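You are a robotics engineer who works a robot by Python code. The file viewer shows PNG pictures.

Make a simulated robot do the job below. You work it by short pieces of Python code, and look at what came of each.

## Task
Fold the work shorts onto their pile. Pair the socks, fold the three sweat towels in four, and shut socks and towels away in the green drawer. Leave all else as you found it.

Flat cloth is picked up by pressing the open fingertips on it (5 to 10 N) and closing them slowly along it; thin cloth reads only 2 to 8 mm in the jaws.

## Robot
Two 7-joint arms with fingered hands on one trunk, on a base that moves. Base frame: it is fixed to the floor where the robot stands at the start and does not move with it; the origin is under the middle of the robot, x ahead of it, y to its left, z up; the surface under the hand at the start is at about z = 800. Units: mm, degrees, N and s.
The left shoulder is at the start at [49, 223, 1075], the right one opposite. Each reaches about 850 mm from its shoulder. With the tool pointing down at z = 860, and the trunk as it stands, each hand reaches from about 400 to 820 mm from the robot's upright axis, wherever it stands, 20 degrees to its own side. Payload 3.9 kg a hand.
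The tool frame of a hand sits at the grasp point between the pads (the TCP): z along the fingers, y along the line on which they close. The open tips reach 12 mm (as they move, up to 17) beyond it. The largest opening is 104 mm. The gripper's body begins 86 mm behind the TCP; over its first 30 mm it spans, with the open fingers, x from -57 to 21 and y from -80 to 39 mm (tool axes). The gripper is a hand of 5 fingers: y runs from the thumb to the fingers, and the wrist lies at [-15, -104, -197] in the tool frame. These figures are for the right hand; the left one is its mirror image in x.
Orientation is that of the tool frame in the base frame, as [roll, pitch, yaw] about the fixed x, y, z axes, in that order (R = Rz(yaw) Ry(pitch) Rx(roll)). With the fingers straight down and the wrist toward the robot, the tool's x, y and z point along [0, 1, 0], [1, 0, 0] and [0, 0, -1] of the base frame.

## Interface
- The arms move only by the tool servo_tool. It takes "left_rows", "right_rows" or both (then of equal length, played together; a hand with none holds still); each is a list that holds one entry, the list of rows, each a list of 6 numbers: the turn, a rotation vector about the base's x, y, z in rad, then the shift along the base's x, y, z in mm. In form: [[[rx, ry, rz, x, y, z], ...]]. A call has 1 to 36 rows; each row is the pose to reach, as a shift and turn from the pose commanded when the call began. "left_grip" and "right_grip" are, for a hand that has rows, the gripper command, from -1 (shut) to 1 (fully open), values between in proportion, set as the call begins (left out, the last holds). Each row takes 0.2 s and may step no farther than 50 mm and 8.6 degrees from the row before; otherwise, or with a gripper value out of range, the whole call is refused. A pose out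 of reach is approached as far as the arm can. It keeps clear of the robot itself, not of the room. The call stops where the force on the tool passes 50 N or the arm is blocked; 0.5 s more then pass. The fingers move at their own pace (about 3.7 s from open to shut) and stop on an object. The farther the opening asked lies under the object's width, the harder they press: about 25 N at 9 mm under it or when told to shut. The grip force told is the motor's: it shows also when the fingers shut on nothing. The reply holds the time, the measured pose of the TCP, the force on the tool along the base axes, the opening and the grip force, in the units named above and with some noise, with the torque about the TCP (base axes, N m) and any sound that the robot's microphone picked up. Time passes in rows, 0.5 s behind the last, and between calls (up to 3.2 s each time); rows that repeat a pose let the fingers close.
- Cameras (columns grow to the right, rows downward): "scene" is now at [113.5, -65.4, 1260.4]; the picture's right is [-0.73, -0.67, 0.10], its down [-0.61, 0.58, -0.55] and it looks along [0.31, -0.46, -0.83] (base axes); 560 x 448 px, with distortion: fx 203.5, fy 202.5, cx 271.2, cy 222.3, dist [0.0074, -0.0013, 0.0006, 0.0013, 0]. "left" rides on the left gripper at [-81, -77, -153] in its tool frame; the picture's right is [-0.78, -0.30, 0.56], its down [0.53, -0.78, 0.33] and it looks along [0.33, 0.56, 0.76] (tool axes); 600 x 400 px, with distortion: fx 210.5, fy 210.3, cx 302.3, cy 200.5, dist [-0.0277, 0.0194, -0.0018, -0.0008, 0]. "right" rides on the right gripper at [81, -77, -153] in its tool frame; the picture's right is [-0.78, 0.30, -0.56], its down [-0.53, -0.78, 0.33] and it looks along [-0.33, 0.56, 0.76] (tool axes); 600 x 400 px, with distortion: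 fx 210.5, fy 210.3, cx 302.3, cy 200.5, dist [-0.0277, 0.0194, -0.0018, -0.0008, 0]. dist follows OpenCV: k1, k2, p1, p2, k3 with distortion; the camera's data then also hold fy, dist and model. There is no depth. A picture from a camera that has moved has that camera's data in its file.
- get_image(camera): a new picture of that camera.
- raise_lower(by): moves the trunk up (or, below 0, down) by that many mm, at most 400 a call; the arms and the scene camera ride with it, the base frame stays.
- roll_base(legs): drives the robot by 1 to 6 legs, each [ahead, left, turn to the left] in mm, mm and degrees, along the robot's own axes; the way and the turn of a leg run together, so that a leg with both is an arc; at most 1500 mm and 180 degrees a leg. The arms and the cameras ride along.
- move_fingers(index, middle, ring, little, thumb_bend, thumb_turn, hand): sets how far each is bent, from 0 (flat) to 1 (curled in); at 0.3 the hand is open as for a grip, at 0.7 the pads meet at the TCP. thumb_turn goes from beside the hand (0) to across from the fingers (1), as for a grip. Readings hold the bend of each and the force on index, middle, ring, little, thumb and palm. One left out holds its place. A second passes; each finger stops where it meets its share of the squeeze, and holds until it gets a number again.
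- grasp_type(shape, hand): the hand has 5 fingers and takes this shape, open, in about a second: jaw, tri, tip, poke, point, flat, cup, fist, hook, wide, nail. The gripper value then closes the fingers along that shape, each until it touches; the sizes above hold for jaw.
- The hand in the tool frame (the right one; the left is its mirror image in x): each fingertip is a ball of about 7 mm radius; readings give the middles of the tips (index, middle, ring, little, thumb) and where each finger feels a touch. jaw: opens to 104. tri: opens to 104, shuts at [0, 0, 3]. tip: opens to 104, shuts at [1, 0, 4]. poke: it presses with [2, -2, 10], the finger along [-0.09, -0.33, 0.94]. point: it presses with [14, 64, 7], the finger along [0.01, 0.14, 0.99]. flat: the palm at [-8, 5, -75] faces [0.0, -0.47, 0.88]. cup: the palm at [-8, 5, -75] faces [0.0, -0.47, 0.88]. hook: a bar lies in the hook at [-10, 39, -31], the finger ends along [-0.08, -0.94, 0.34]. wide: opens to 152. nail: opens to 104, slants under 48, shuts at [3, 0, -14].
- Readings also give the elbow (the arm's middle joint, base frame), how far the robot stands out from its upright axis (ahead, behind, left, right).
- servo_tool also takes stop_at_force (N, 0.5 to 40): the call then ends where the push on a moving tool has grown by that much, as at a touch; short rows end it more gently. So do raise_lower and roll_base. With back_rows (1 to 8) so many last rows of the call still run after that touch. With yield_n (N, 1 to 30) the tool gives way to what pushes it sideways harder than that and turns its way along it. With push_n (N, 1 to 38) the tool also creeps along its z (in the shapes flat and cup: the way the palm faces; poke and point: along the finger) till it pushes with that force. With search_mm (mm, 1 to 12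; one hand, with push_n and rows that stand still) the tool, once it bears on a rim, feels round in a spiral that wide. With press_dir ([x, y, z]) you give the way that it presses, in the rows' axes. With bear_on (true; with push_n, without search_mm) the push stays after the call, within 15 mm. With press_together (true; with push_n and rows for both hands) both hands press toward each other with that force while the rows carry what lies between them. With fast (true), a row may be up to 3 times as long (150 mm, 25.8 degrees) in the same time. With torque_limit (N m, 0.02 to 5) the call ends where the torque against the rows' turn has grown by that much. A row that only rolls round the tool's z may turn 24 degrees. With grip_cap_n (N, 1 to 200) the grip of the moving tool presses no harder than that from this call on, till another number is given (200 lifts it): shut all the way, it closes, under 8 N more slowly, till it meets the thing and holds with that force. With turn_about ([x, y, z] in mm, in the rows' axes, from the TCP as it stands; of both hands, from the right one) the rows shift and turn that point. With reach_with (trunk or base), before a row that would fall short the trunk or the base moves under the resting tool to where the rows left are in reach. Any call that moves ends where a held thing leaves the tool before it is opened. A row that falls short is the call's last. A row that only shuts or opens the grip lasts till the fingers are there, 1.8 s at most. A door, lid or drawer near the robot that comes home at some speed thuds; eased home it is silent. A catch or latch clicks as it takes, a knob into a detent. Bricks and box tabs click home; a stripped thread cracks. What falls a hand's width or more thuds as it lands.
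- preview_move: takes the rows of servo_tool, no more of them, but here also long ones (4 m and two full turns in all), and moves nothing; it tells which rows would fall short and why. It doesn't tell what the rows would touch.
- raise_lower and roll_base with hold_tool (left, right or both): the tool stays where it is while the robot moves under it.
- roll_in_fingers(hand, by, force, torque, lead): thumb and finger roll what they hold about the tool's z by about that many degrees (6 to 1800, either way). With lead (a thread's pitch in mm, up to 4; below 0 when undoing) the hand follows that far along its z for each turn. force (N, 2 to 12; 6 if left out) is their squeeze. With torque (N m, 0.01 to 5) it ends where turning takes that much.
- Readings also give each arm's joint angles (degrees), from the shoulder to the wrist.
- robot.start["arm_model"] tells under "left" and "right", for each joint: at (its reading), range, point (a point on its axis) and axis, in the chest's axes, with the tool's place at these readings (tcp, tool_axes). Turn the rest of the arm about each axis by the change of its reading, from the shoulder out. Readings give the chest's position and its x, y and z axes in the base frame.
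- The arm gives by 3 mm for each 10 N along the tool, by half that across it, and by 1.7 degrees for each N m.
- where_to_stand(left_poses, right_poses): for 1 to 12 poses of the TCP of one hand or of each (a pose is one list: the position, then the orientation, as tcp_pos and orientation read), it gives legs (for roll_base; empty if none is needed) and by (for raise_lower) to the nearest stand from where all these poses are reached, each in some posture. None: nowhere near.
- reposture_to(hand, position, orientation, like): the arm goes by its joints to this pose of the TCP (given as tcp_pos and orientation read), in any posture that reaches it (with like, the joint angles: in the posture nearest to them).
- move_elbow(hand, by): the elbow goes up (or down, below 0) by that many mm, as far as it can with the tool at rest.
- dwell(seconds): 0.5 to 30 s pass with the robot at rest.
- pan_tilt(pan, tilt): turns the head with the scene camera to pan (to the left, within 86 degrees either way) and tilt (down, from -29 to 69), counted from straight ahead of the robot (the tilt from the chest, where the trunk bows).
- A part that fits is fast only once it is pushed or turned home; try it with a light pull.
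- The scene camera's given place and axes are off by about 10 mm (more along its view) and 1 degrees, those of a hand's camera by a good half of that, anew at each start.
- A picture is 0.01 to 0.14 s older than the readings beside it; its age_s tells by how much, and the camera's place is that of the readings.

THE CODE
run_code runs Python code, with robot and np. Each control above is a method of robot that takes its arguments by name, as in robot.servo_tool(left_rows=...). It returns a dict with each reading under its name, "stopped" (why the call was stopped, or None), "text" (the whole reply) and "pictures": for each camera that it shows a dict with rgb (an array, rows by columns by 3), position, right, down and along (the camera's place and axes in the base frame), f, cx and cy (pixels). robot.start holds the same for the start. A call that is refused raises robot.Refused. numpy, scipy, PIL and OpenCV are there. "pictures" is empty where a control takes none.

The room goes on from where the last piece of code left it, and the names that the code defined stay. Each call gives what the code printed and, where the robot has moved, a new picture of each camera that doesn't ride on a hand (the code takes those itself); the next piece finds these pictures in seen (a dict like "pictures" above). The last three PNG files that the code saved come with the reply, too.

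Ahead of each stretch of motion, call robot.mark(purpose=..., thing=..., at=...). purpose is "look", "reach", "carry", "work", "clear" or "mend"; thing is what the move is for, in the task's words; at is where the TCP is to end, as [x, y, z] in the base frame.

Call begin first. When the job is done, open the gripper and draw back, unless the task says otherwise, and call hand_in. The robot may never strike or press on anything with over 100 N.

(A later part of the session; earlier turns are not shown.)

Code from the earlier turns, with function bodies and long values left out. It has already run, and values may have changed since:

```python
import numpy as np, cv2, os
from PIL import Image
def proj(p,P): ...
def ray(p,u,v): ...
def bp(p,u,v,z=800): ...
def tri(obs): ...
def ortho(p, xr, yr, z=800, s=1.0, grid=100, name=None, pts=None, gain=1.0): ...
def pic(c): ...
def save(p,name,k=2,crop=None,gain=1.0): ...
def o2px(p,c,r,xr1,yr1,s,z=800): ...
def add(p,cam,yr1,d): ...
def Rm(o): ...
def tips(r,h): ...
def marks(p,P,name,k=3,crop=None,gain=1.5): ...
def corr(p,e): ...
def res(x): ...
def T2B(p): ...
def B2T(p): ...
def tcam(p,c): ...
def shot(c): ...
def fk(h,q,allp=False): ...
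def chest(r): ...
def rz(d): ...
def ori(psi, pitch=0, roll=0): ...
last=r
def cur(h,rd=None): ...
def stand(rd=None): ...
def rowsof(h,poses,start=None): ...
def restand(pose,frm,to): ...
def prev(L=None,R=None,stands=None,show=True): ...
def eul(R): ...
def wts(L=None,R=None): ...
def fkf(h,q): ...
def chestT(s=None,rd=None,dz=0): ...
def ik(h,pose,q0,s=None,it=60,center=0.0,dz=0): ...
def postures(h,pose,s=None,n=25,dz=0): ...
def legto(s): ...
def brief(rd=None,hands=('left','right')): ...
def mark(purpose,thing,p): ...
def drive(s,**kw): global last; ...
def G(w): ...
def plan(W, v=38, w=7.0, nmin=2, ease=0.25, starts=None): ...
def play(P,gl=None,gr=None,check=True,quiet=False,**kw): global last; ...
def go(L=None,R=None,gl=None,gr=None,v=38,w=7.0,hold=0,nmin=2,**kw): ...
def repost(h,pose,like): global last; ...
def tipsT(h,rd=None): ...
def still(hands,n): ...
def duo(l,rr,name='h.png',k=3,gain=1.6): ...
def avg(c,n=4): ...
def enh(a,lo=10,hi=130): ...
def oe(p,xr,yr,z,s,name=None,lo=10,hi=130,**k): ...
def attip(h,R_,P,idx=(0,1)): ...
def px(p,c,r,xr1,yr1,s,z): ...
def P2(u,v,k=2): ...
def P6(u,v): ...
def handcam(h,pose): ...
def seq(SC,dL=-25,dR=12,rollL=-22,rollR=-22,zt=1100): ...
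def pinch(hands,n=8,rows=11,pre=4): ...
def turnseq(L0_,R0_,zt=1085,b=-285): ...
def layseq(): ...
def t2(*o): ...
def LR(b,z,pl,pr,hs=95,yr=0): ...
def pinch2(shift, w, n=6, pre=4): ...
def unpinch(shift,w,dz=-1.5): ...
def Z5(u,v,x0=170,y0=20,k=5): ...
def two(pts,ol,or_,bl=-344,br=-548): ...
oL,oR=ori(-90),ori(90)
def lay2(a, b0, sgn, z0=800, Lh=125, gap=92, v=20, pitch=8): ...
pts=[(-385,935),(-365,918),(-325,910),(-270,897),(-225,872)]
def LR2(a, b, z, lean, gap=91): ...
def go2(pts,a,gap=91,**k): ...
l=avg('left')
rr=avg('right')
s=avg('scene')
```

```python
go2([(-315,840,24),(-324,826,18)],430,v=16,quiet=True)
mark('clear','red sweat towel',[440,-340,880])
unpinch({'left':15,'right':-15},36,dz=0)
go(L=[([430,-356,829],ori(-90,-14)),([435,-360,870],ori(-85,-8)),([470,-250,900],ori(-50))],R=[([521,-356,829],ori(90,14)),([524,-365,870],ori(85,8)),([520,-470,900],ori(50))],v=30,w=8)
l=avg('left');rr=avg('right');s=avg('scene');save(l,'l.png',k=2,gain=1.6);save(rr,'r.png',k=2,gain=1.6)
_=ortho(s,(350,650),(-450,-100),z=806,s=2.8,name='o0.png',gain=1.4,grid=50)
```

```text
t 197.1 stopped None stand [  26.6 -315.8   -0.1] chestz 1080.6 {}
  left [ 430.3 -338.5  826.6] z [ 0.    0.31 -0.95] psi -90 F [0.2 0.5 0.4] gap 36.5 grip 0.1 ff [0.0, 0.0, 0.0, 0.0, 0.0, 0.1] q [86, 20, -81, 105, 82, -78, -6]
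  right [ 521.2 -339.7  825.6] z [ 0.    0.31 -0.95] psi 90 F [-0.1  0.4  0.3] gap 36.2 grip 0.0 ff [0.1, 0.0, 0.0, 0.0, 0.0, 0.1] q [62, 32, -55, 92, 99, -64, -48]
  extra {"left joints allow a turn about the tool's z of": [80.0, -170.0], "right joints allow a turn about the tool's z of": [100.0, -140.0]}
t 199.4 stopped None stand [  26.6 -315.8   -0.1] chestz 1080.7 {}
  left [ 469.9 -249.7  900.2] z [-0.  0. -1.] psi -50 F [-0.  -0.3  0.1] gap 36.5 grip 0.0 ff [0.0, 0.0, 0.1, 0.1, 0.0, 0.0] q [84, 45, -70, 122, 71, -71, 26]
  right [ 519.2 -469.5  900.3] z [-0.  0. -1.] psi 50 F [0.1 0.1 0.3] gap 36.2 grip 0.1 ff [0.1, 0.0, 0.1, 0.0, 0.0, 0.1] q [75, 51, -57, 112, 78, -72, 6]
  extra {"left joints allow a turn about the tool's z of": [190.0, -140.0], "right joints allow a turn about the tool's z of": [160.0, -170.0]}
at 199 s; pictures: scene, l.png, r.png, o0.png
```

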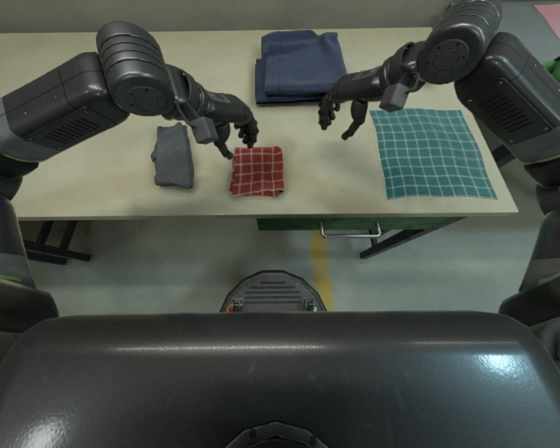

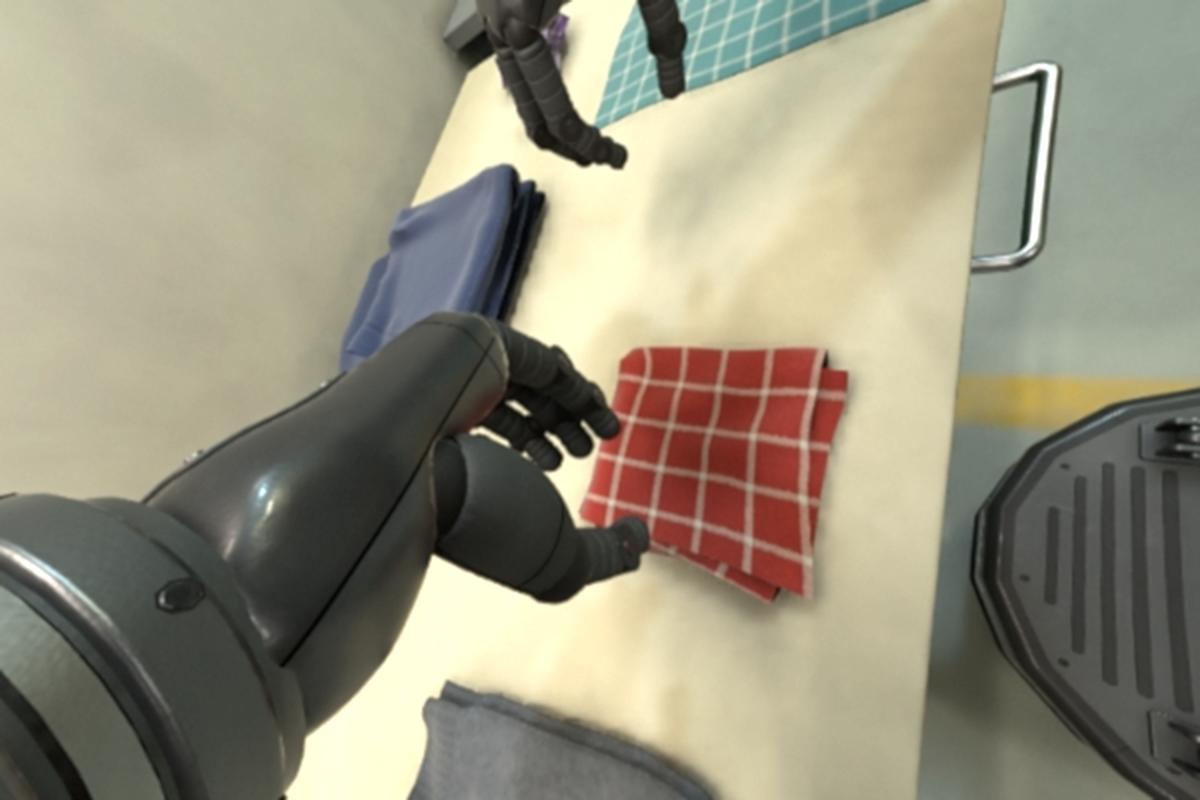

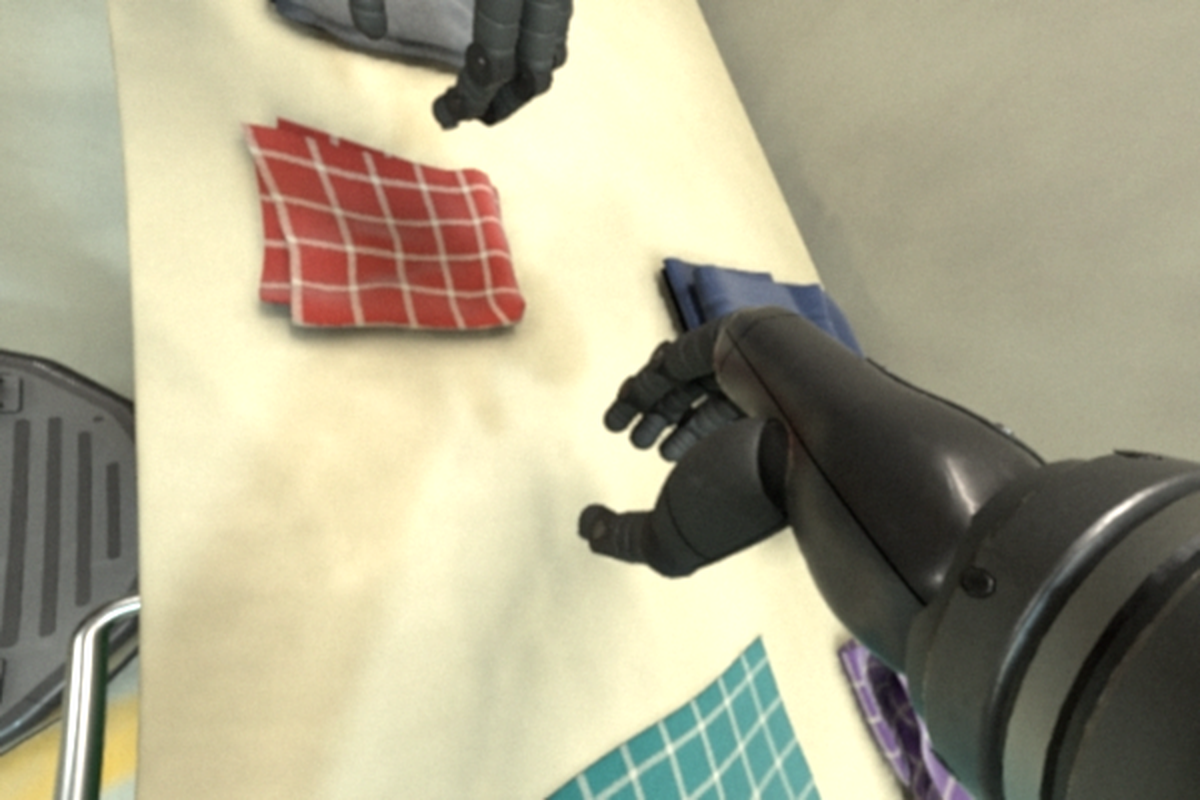

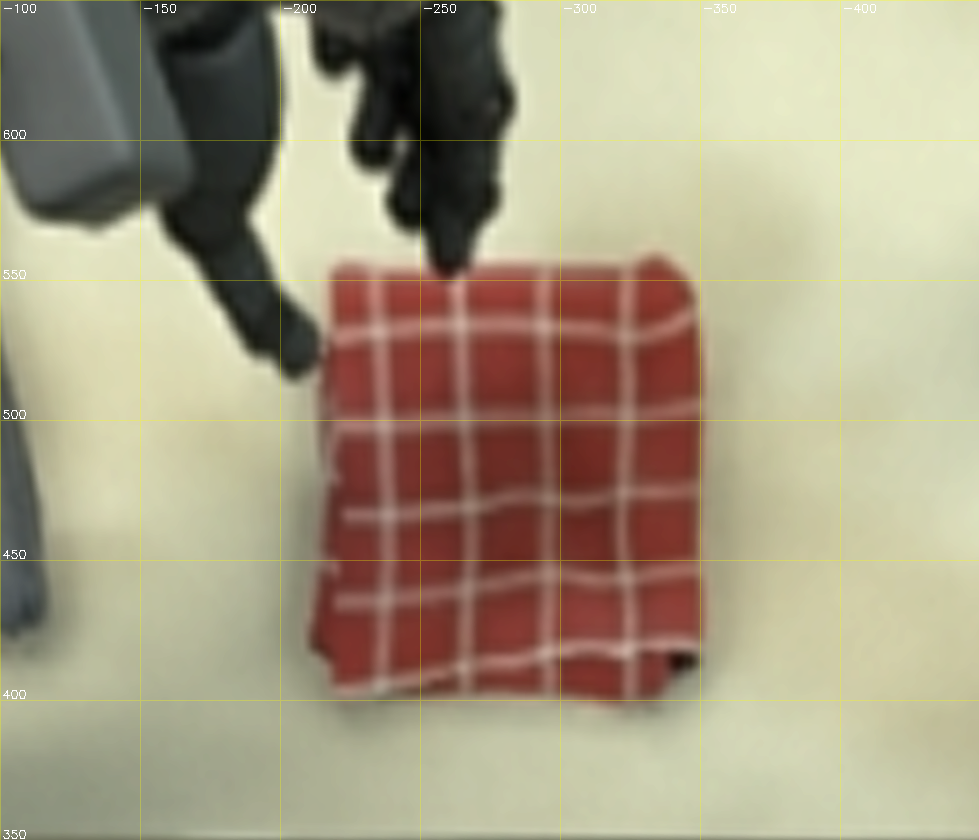

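```python
mark('reach','teal sweat towel',[543,-650,880])
drive([60,-745,0])
s=avg('scene');_=ortho(s,(350,1000),(-950,-450),z=802,s=1.8,name='o0.png',gain=1.4,grid=50)
SP2=s;LP2=avg('left');RP2=avg('right')
```

```text
t 202.6 stopped None stand [  65.7 -750.2   -0.3] chestz 1080.7 {}
  left [ 502.  -684.4  900.4] z [ 0.  0. -1.] psi -50 F [0.1 0.1 0.3] gap 36.5 grip 0.0 ff [0.0, 0.1, 0.0, 0.1, 0.0, 0.1] q [84, 44, -70, 122, 71, -71, 26]
  right [ 551.9 -903.8  900.1] z [ 0.  0. -1.] psi 50 F [-0.1 -0.1  0.4] gap 36.2 grip 0.1 ff [0.0, 0.1, 0.0, 0.0, 0.0, 0.1] q [75, 51, -57, 112, 78, -72, 6]
at 203 s; pictures: scene, o0.png
```

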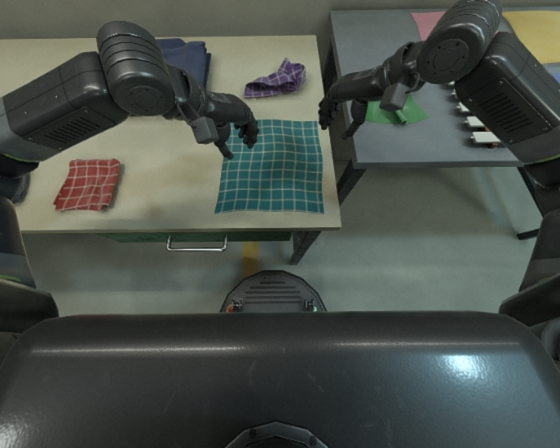

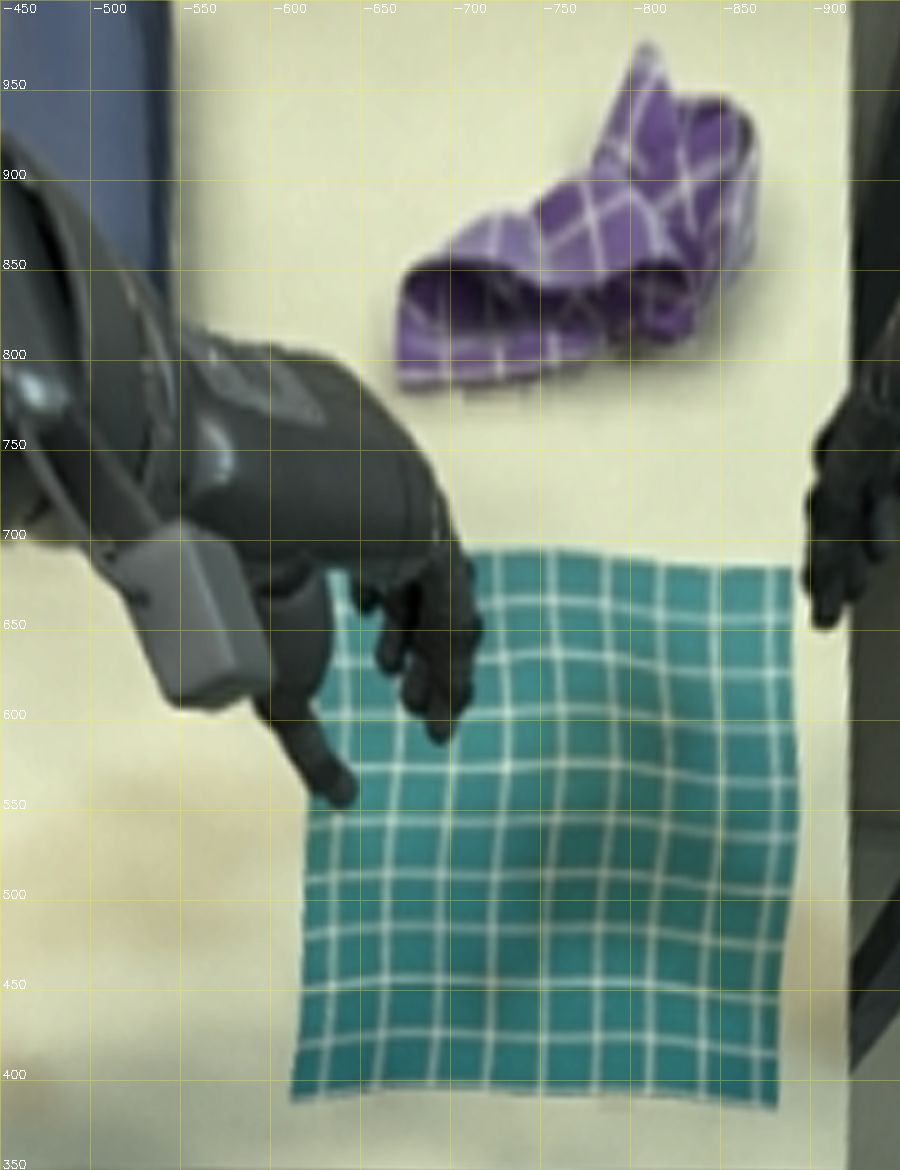

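```python
OL=ori(-8,0,-3);OR=ori(8,0,3)
mark('reach','teal sweat towel',[544,-652,813])
go(L=[([544,-652,850],OL),([544,-652,817],OL)],R=[([540,-861,850],OR),([540,-861,817],OR)],gl=G(52),gr=G(52),v=25,w=8,quiet=True)
pinch2({'left':0,'right':0},52,n=7,pre=3)
mark('work','teal sweat towel',[700,-653,965])
go(L=[([544,-653,880],OL),([570,-653,955],ori(-8,5,-3)),([690,-653,975],ori(-8,15,-3))],R=[([541,-859,880],OR),([570,-859,955],ori(8,5,3)),([690,-859,975],ori(8,15,3))],v=30)
print(last['left_fingertips'],last['right_fingertips'])
l=avg('left');rr=avg('right');s=avg('scene');save(l,'l.png',gain=1.4);save(rr,'r.png',gain=1.4);save(s,'s.png',k=5,crop=(170,20,390,200),gain=1.5)
```

```text
t 210.7 stopped None stand [  65.7 -750.3   -0.3] chestz 1081.2 {}
  left [ 544.5 -653.3  814. ] z [-0.   -0.06 -1.  ] psi -8 F [ 0.7 -2.2  6.8] gap 0.0 grip 25.0 ff [0.0, 0.0, 0.0, 0.1, 0.0, 0.0] q [74, 42, -76, 121, 40, -80, 70]
  right [ 539.7 -858.3  812.9] z [-0.    0.06 -1.  ] psi 8 F [-0.5  3.   6.9] gap 0.0 grip 24.8 ff [0.0, 0.0, 0.1, 0.1, 0.0, 0.0] q [66, 41, -67, 122, 38, -84, 64]
  extra {'left_mean force': [0.4, -2.46, 7.15], 'right_mean force': [0.0, 2.88, 6.9], "left joints allow a turn about the tool's z of": [220.0, -110.0], "right joints allow a turn about the tool's z of": [110.0, -220.0]}
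t 213.4 stopped None stand [  65.7 -750.3   -0.3] chestz 1080.9 {}
  left [ 688.4 -652.1  969.9] z [ 0.24 -0.08 -0.97] psi -8 F [ 0.6 -2.4 -0.3] gap 0.0 grip 25.8 ff [0.0, 0.1, 0.0, 0.0, 0.1, 0.0] q [89, 35, -68, 99, 46, -75, 54]
  right [ 689.7 -859.9  971.2] z [ 0.24  0.08 -0.97] psi 8 F [-0.4  2.5  0.7] gap 0.0 grip 24.8 ff [0.1, 0.1, 0.1, 0.0, 0.0, 0.0] q [83, 32, -59, 99, 42, -78, 49]
  extra {"left joints allow a turn about the tool's z of": [130.0, -140.0], "right joints allow a turn about the tool's z of": [140.0, -130.0]}
[[-7.1, 1.8, 3.3], [10.6, 0.8, 3.4], [28.5, 0.1, -0.5], [43.4, 2.2, -11.8], [0.4, -10.4, 3.5]] [[7.1, 2.5, 3.7], [-11.8, 3.4, 3.7], [-27.0, -0.2, 0.2], [-42.5, 1.8, -12.3], [-2.7, -8.0, 3.3]]
at 214 s; pictures: scene, l.png, r.png, s.png
```

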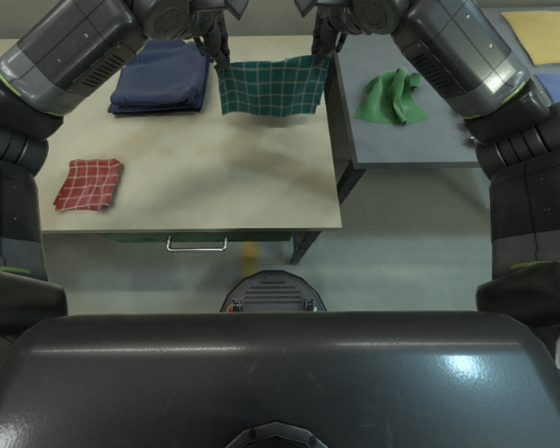

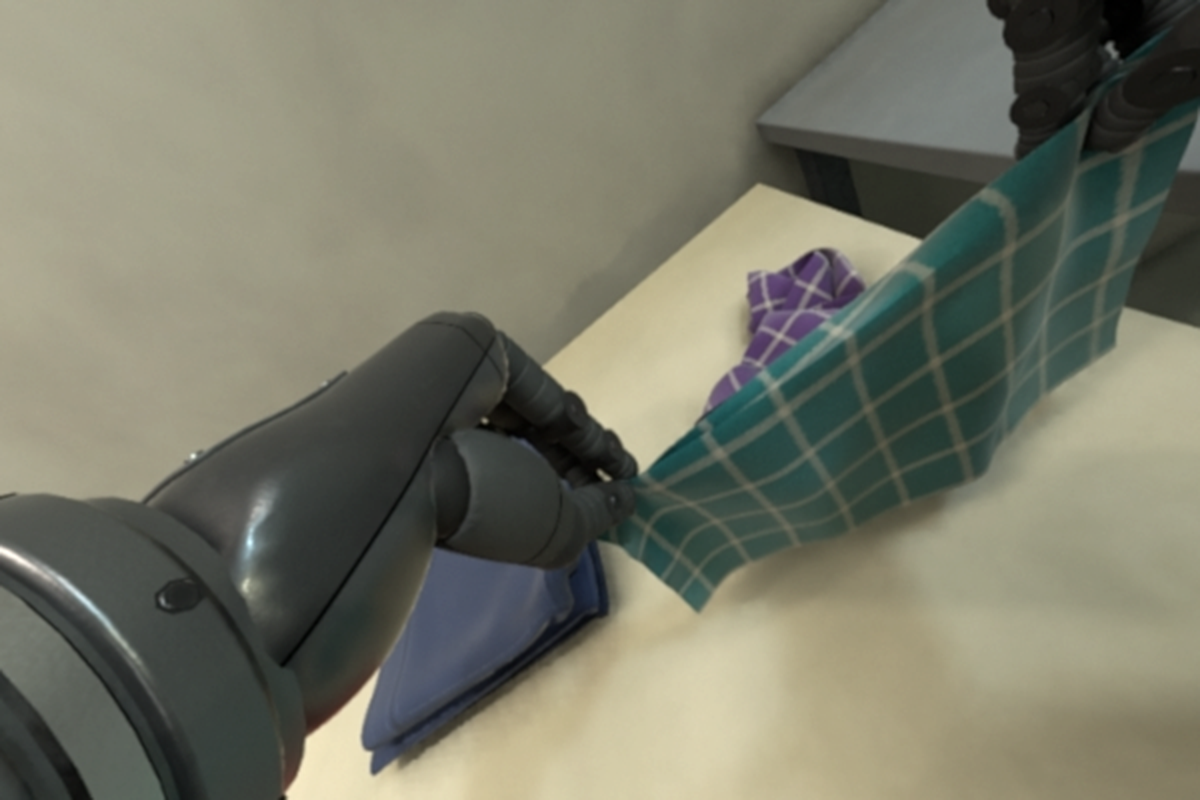

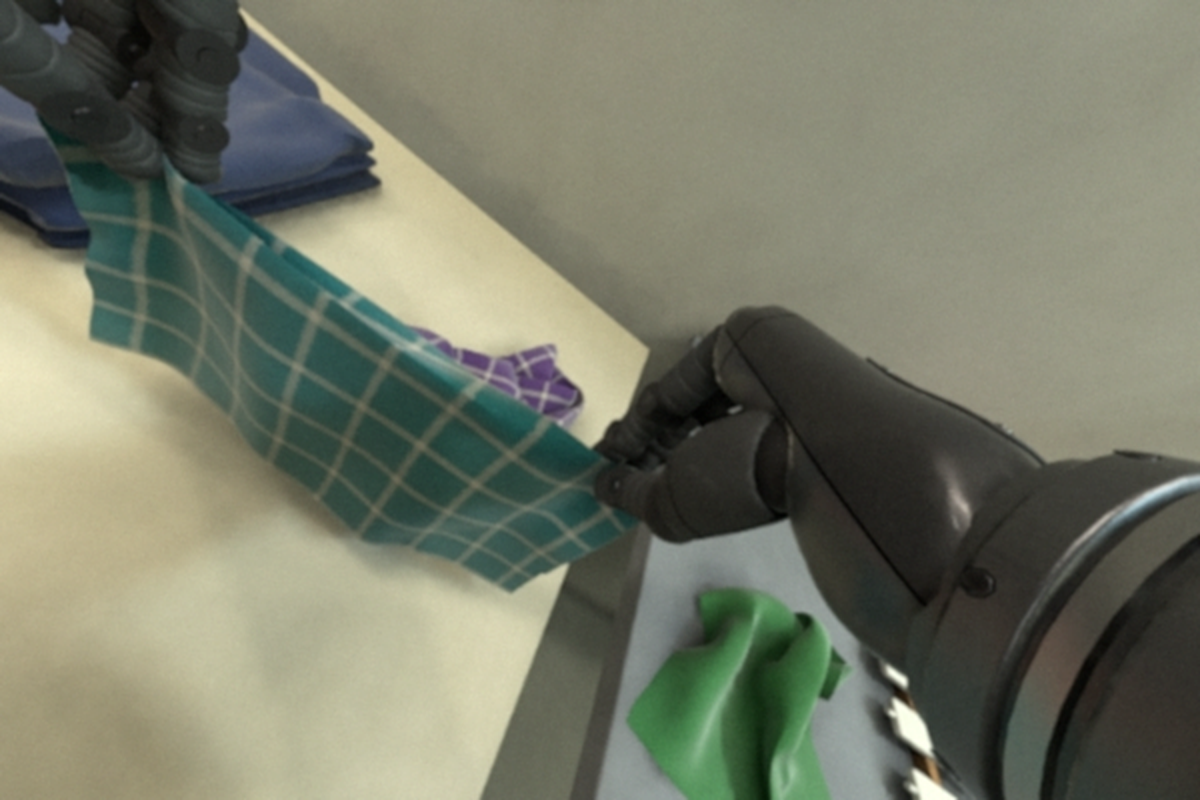

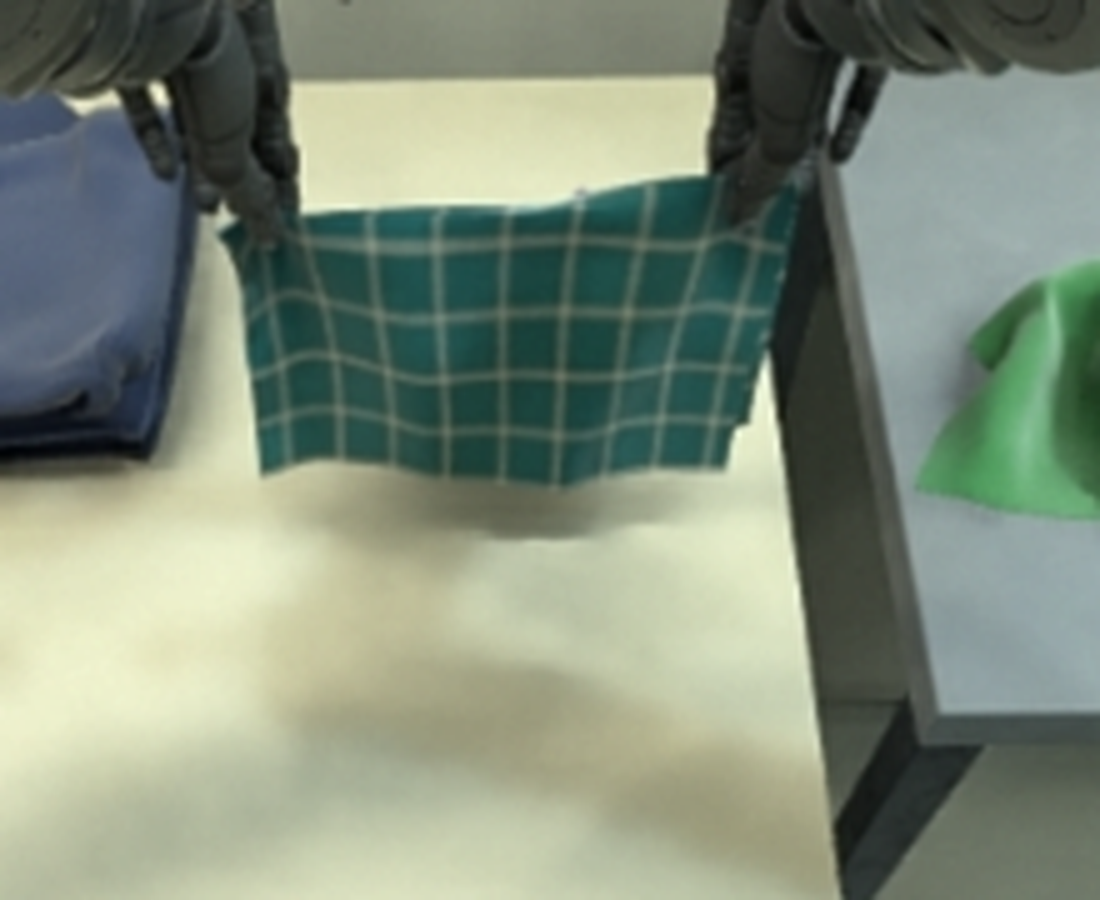

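```python
def goF(pts,bl,br,**k):
    return go(L=[([a,bl,z],ori(-8,p,-3)) for a,z,p in pts],R=[([a,br,z],ori(8,p,3)) for a,z,p in pts],**k)
goF([(688,945,20),(662,928,22),(618,916,22),(565,888,22),(520,850,20),(502,826,16)],-640,-845,v=22)
l=avg('left');rr=avg('right');s=avg('scene');save(l,'l.png',gain=1.4)
_=ortho(s,(400,750),(-950,-550),z=803,s=2.6,name='o0.png',gain=1.4,grid=50)
```

```text
t 218.1 stopped None stand [  65.7 -750.3   -0.3] chestz 1080.7 {}
  left [ 502.7 -639.7  826. ] z [ 0.27 -0.09 -0.96] psi -8 F [ 0.8 -1.4  0.1] gap 0.0 grip 24.7 ff [0.0, 0.0, 0.1, 0.1, 0.0, 0.0] q [65, 50, -77, 138, 15, -82, 78]
  right [ 501.9 -845.7  825.8] z [ 0.27  0.09 -0.96] psi 8 F [-0.1  1.6  0.7] gap 0.0 grip 24.7 ff [0.1, 0.0, 0.0, 0.0, 0.0, 0.0] q [59, 43, -70, 137, 14, -87, 73]
  extra {"left joints allow a turn about the tool's z of": [260.0, -40.0], "right joints allow a turn about the tool's z of": [30.0, -260.0]}
at 218 s; pictures: scene, l.png, o0.png
```

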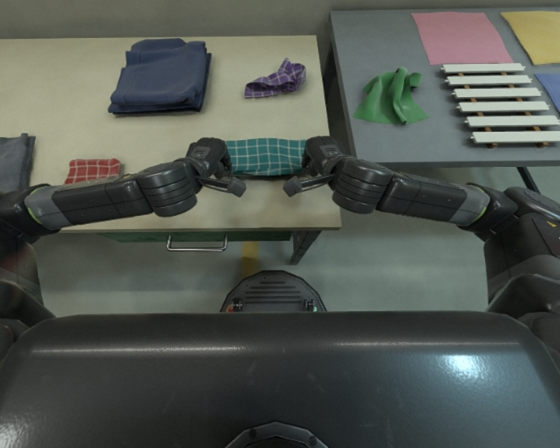

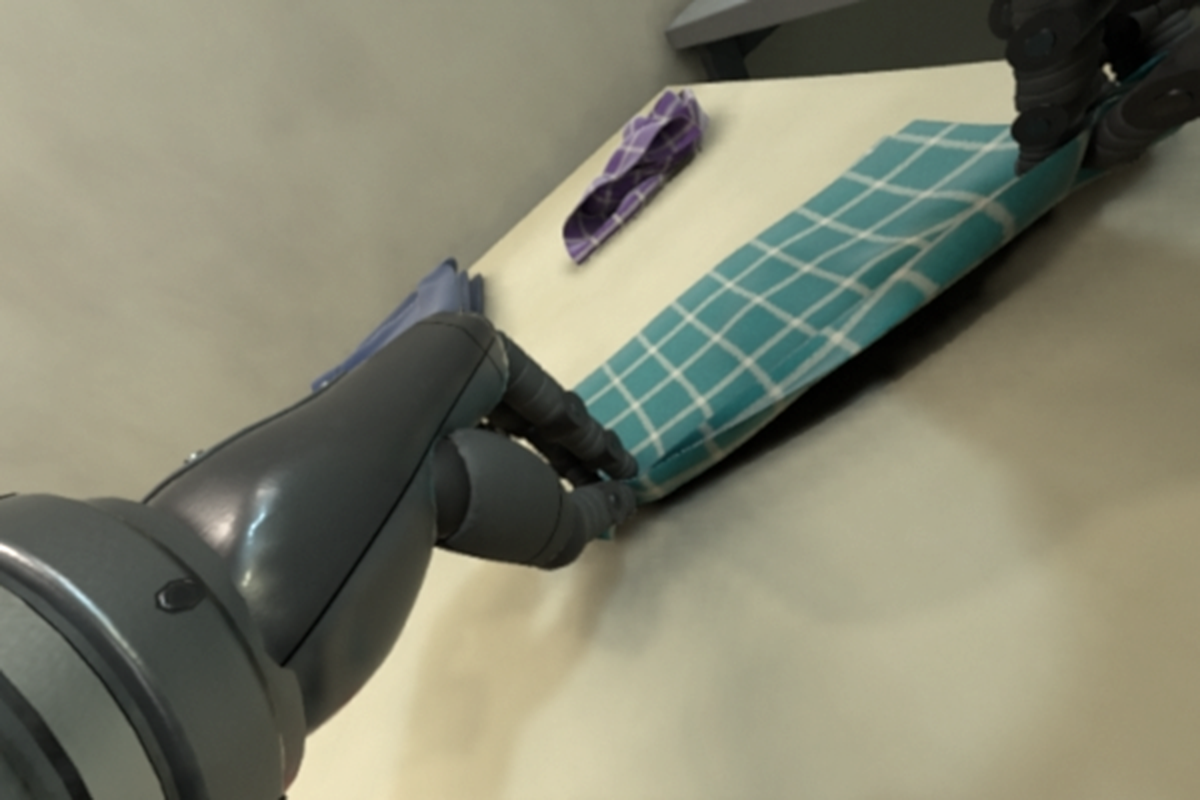

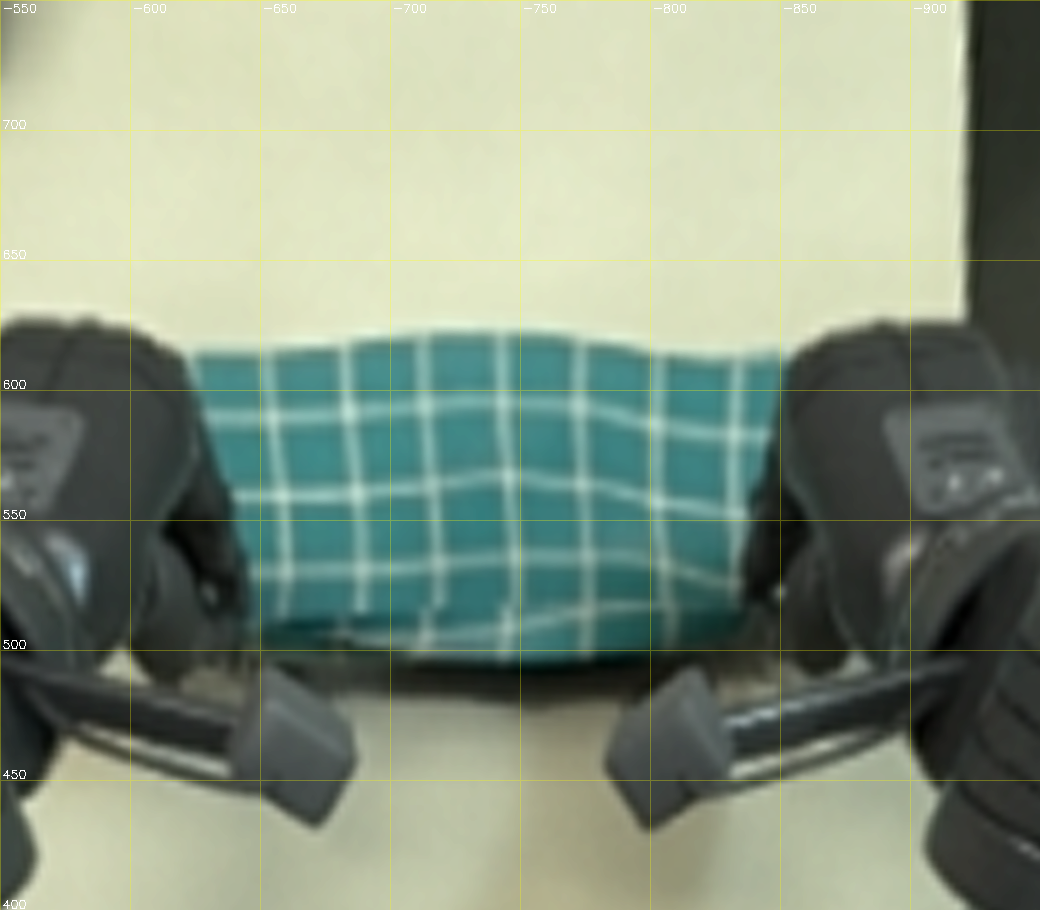

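```python
mark('clear','teal sweat towel',[480,-660,880])
k=7;P={}
for h,b,ps,rl in(('left',-640,-8,-3),('right',-845,8,3)):
    P[h]=[([502-16*min(1,(i+1)/k),b,826-4*min(1,(i+1)/k)],ori(ps,16-12*min(1,(i+1)/k),rl)) for i in range(k)]
play(P,gl=G(36),gr=G(36),quiet=True)
go(L=[([458,-640,822],ori(-8,-3,-3)),([462,-645,865],ori(-20,-3))],R=[([458,-845,822],ori(8,-3,3)),([462,-840,865],ori(20,-3))],v=20)
l=avg('left');rr=avg('right');s=avg('scene');save(l,'l.png',gain=1.4);save(rr,'r.png',gain=1.4)
_=ortho(s,(400,750),(-950,-550),z=803,s=2.6,name='o0.png',gain=1.4,grid=50)
```

```text
t 221.6 stopped None stand [  65.7 -750.3   -0.3] chestz 1080.6 {}
  left [ 461.1 -645.5  864.8] z [-0.05  0.02 -1.  ] psi -20 F [-0.2  0.3 -0.2] gap 36.2 grip 0.1 ff [0.0, 0.0, 0.0, 0.0, 0.0, 0.0] q [78, 46, -70, 136, 53, -89, 64]
  right [ 461.6 -840.1  865.1] z [-0.05 -0.02 -1.  ] psi 20 F [0.  0.  0.5] gap 37.9 grip 0.0 ff [0.1, 0.0, 0.1, 0.1, 0.1, 0.0] q [70, 38, -62, 134, 49, -97, 60]
  extra {"left joints allow a turn about the tool's z of": [230.0, -100.0], "right joints allow a turn about the tool's z of": [100.0, -230.0]}
at 222 s; pictures: scene, l.png, r.png, o0.png
```

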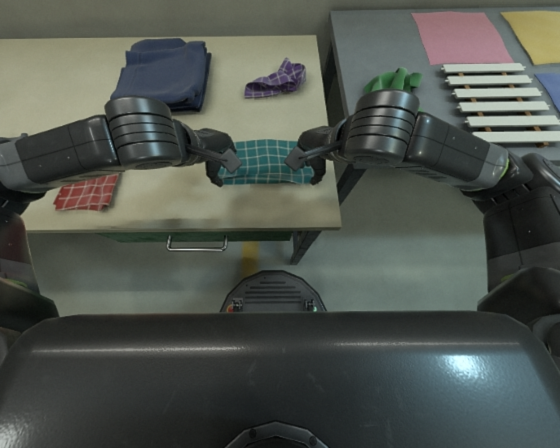

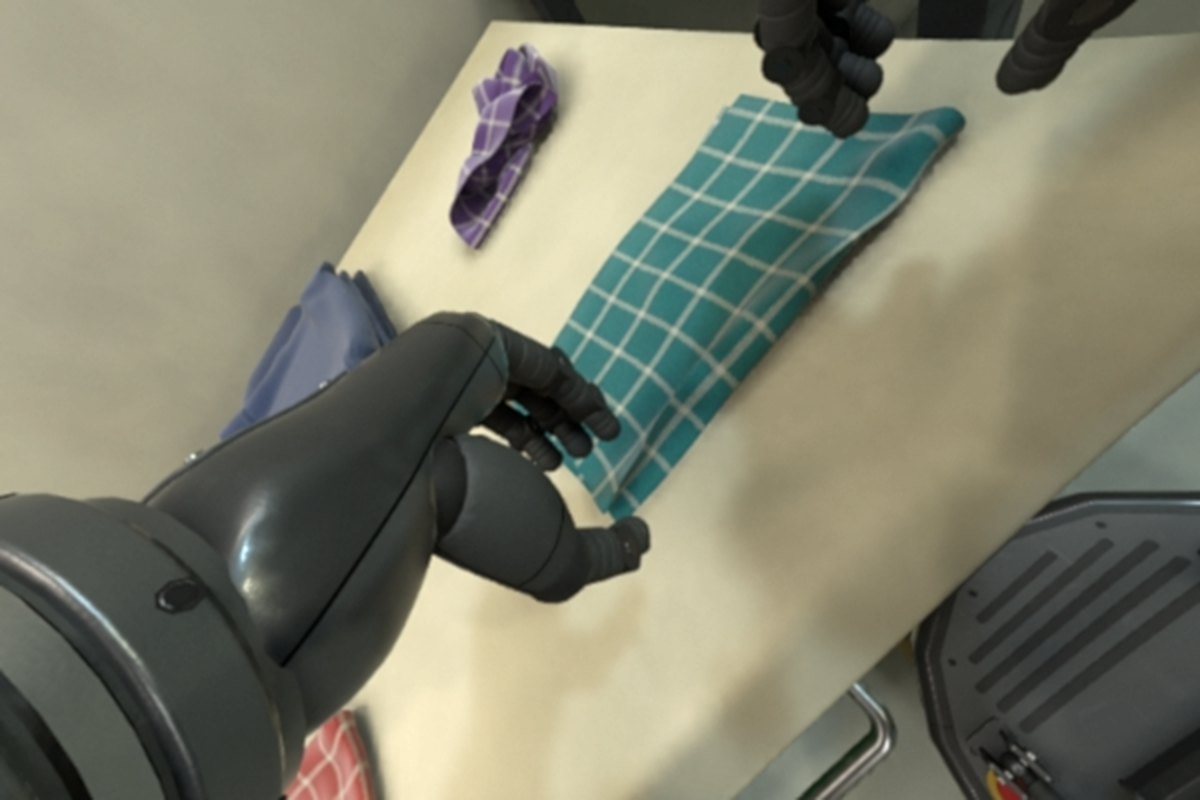

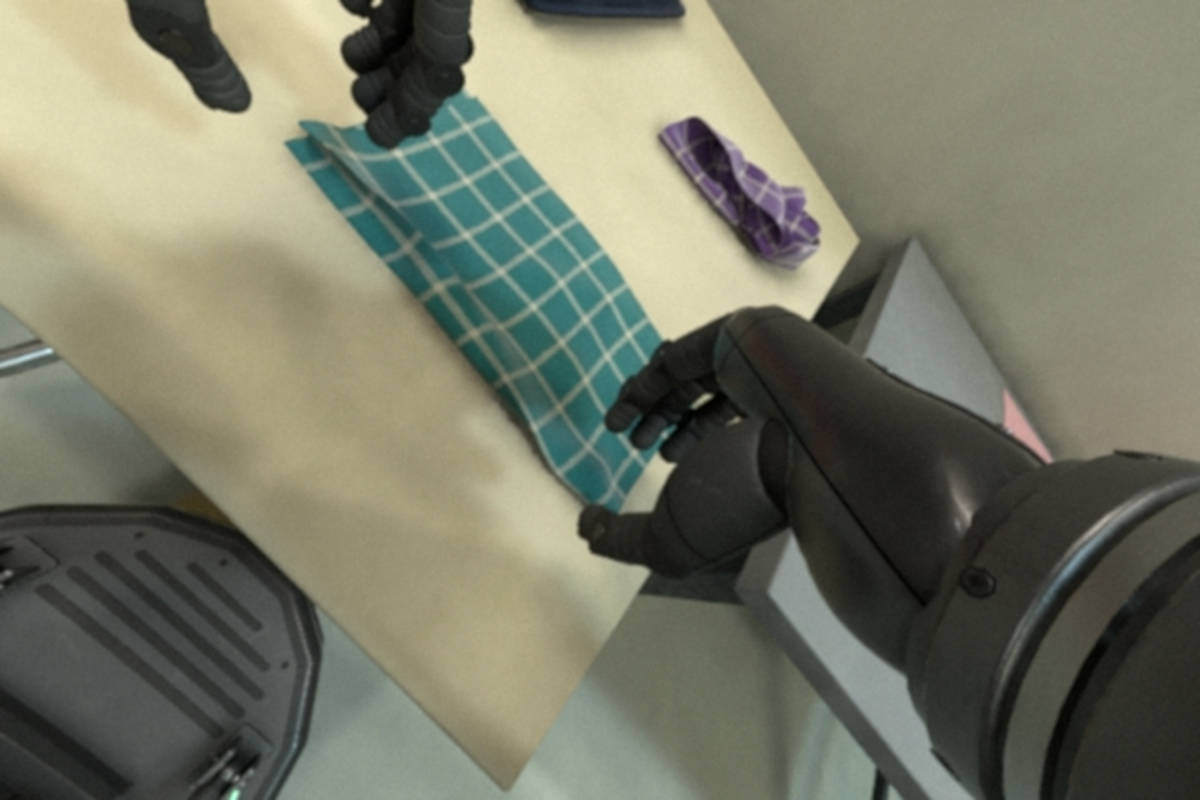

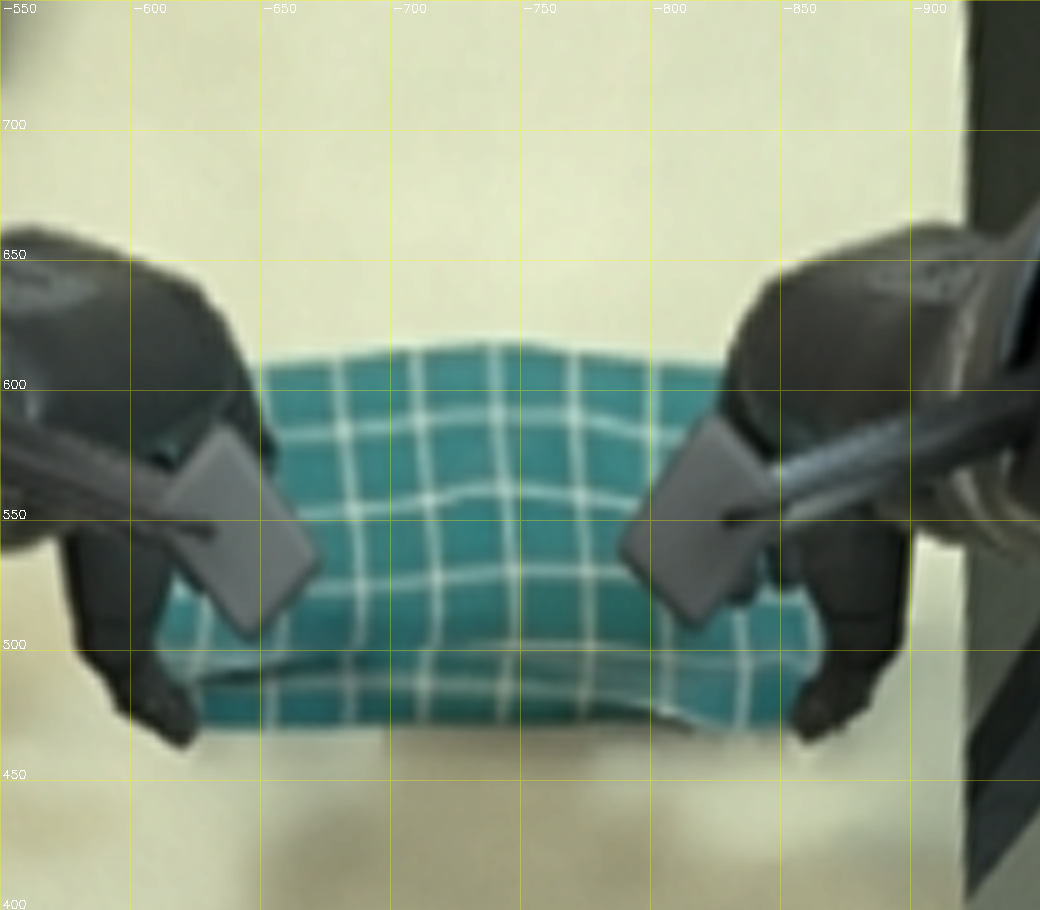

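```python
print([bp(l,*P2(u,v),803).round().tolist() for u,v in((741,95),(965,120))],[bp(rr,*P2(u,v),803).round().tolist() for u,v in((286,143),(470,96))])
mark('reach','teal sweat towel',[492,-744,815])
go(L=[([478,-700,872],ori(-58)),([490,-744,858],oL),([490,-744,832],oL)],R=[([560,-800,878],ori(60)),([586,-742,858],oR),([586,-742,832],oR)],gl=G(50),gr=G(50),v=35,w=8)
l=avg('left');rr=avg('right');s=avg('scene')
a=ortho(s,(430,660),(-900,-580),z=804,s=2.2,gain=1.5,grid=50,pts=np.vstack([tipsT('left'),tipsT('right')]));b=ortho(l,(430,660),(-900,-580),z=804,s=2.2,gain=1.5,grid=50,pts=np.vstack([tipsT('left'),tipsT('right')]))
Image.fromarray(np.hstack([a,b])).save('o0.png')
```

```text
[[609.0, -875.0, 803.0], [472.0, -879.0, 803.0]] [[473.0, -617.0, 803.0], [602.0, -609.0, 803.0]]
t 224.7 stopped None stand [  65.7 -750.3   -0.3] chestz 1080.7 {}
  left [ 490.1 -743.5  831.6] z [-0.  0. -1.] psi -90 F [-0.   0.1  0.3] gap 49.2 grip 0.0 ff [0.1, 0.0, 0.0, 0.1, 0.0, 0.0] q [76, 33, -71, 107, 88, -66, -22]
  right [ 586.2 -742.5  830.9] z [-0.  0. -1.] psi 90 F [-0.3  0.4  0.2] gap 50.2 grip 0.1 ff [0.0, 0.0, 0.0, 0.1, 0.0, 0.0] q [75, 20, -62, 81, 88, -75, -38]
  extra {"left joints allow a turn about the tool's z of": [80.0, -170.0], "right joints allow a turn about the tool's z of": [90.0, -80.0]}
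at 225 s; pictures: scene, o0.png
```

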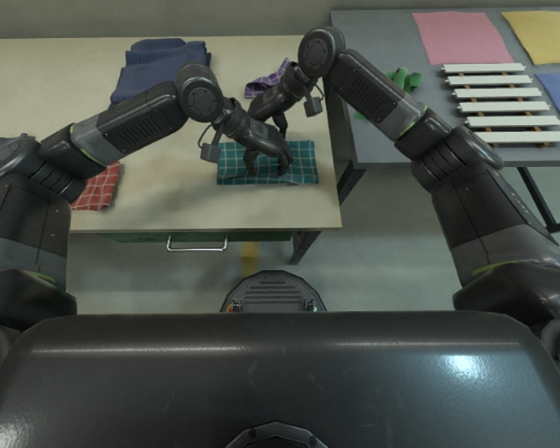

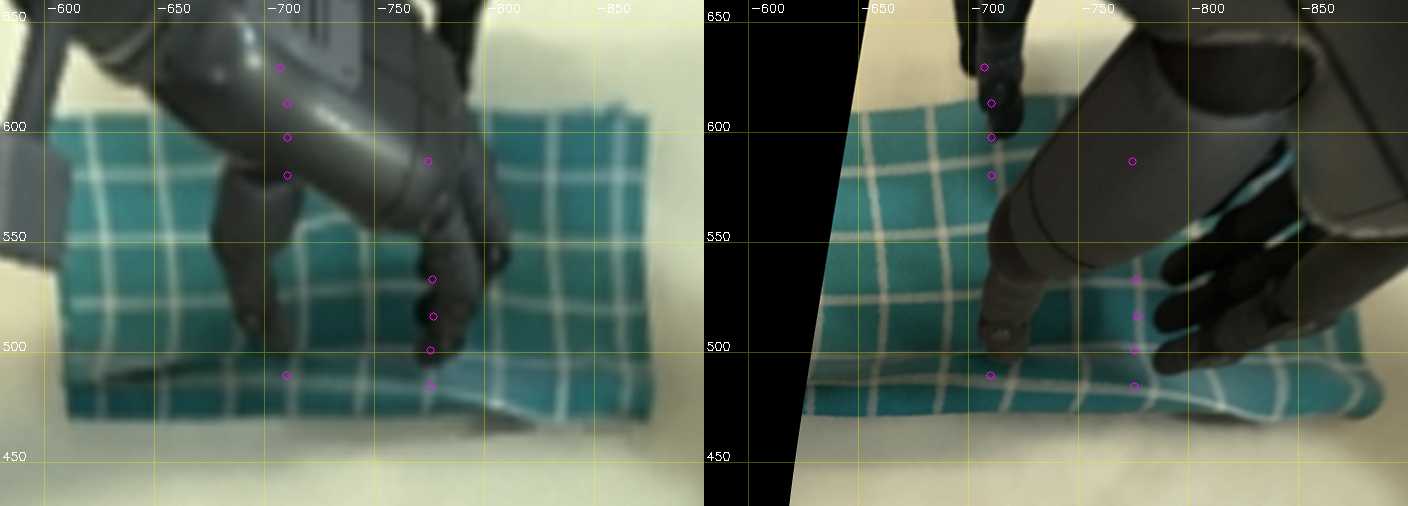

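```python
go(L=[([491,-752,818],oL)],R=[([584,-748,818],oR)],nmin=3,quiet=True)
pinch2({'left':0,'right':0},50,n=7)
mark('work','teal sweat towel',[470,-750,960])
go(L=[([492,-751,880],oL),([488,-750,950],oL),([470,-750,962],oL)],R=[([582,-749,880],oR),([578,-750,950],oR),([560,-750,962],oR)],v=28)
print(last['left_fingertips'],last['right_fingertips'])
l=avg('left');rr=avg('right');s=avg('scene');save(l,'l.png',k=5,crop=(230,170,450,350),gain=1.6);save(rr,'r.png',k=5,crop=(130,150,350,330),gain=1.6);save(s,'s.png',k=6,crop=(190,90,370,240),gain=1.5)
```

```text
t 232.2 stopped None stand [  65.7 -750.3   -0.3] chestz 1080.7 {}
  left [ 491.5 -752.7  814.9] z [ 0.01 -0.   -1.  ] psi -90 F [1.2 0.8 7.1] gap 0.0 grip 24.8 ff [0.1, 0.0, 0.0, 0.0, 0.0, 0.0] q [75, 32, -72, 106, 85, -65, -22]
  right [ 583.7 -747.   814.8] z [ 0.  0. -1.] psi 90 F [-1.1 -0.   6.2] gap 0.0 grip 25.1 ff [0.0, 0.0, 0.1, 0.0, 0.0, 0.1] q [73, 20, -63, 81, 87, -73, -39]
  extra {'left_mean force': [0.6, 0.57, 7.26], 'right_mean force': [-1.51, 0.06, 7.24], "left joints allow a turn about the tool's z of": [70.0, -170.0], "right joints allow a turn about the tool's z of": [90.0, -90.0]}
t 234.8 stopped None stand [  65.7 -750.3   -0.3] chestz 1081.0 {}
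  left [ 469.4 -750.7  957.8] z [-0.01  0.01 -1.  ] psi -90 F [ 1.2 -0.5  0.3] gap 0.0 grip 25.1 ff [0.1, 0.0, 0.1, 0.0, 0.0, 0.0] q [89, 31, -64, 109, 98, -77, -12]
  right [ 560.3 -751.   958.1] z [-0.  0. -1.] psi 90 F [-1.6  0.4  0.1] gap 0.0 grip 25.1 ff [0.0, 0.0, 0.0, 0.0, 0.1, 0.0] q [86, 21, -57, 87, 94, -84, -27]
  extra {"left joints allow a turn about the tool's z of": [80.0, -190.0], "right joints allow a turn about the tool's z of": [90.0, -90.0]}
[[-5.7, 4.6, 5.5], [9.3, 3.8, 4.0], [27.9, 0.7, 1.4], [43.0, 2.6, -12.0], [1.5, -10.2, 3.7]] [[7.1, 2.4, 4.3], [-13.5, 0.6, 3.8], [-27.9, -1.3, -0.7], [-42.7, 1.8, -12.3], [1.6, -13.3, 2.9]]
at 235 s; pictures: scene, l.png, r.png, s.png
```

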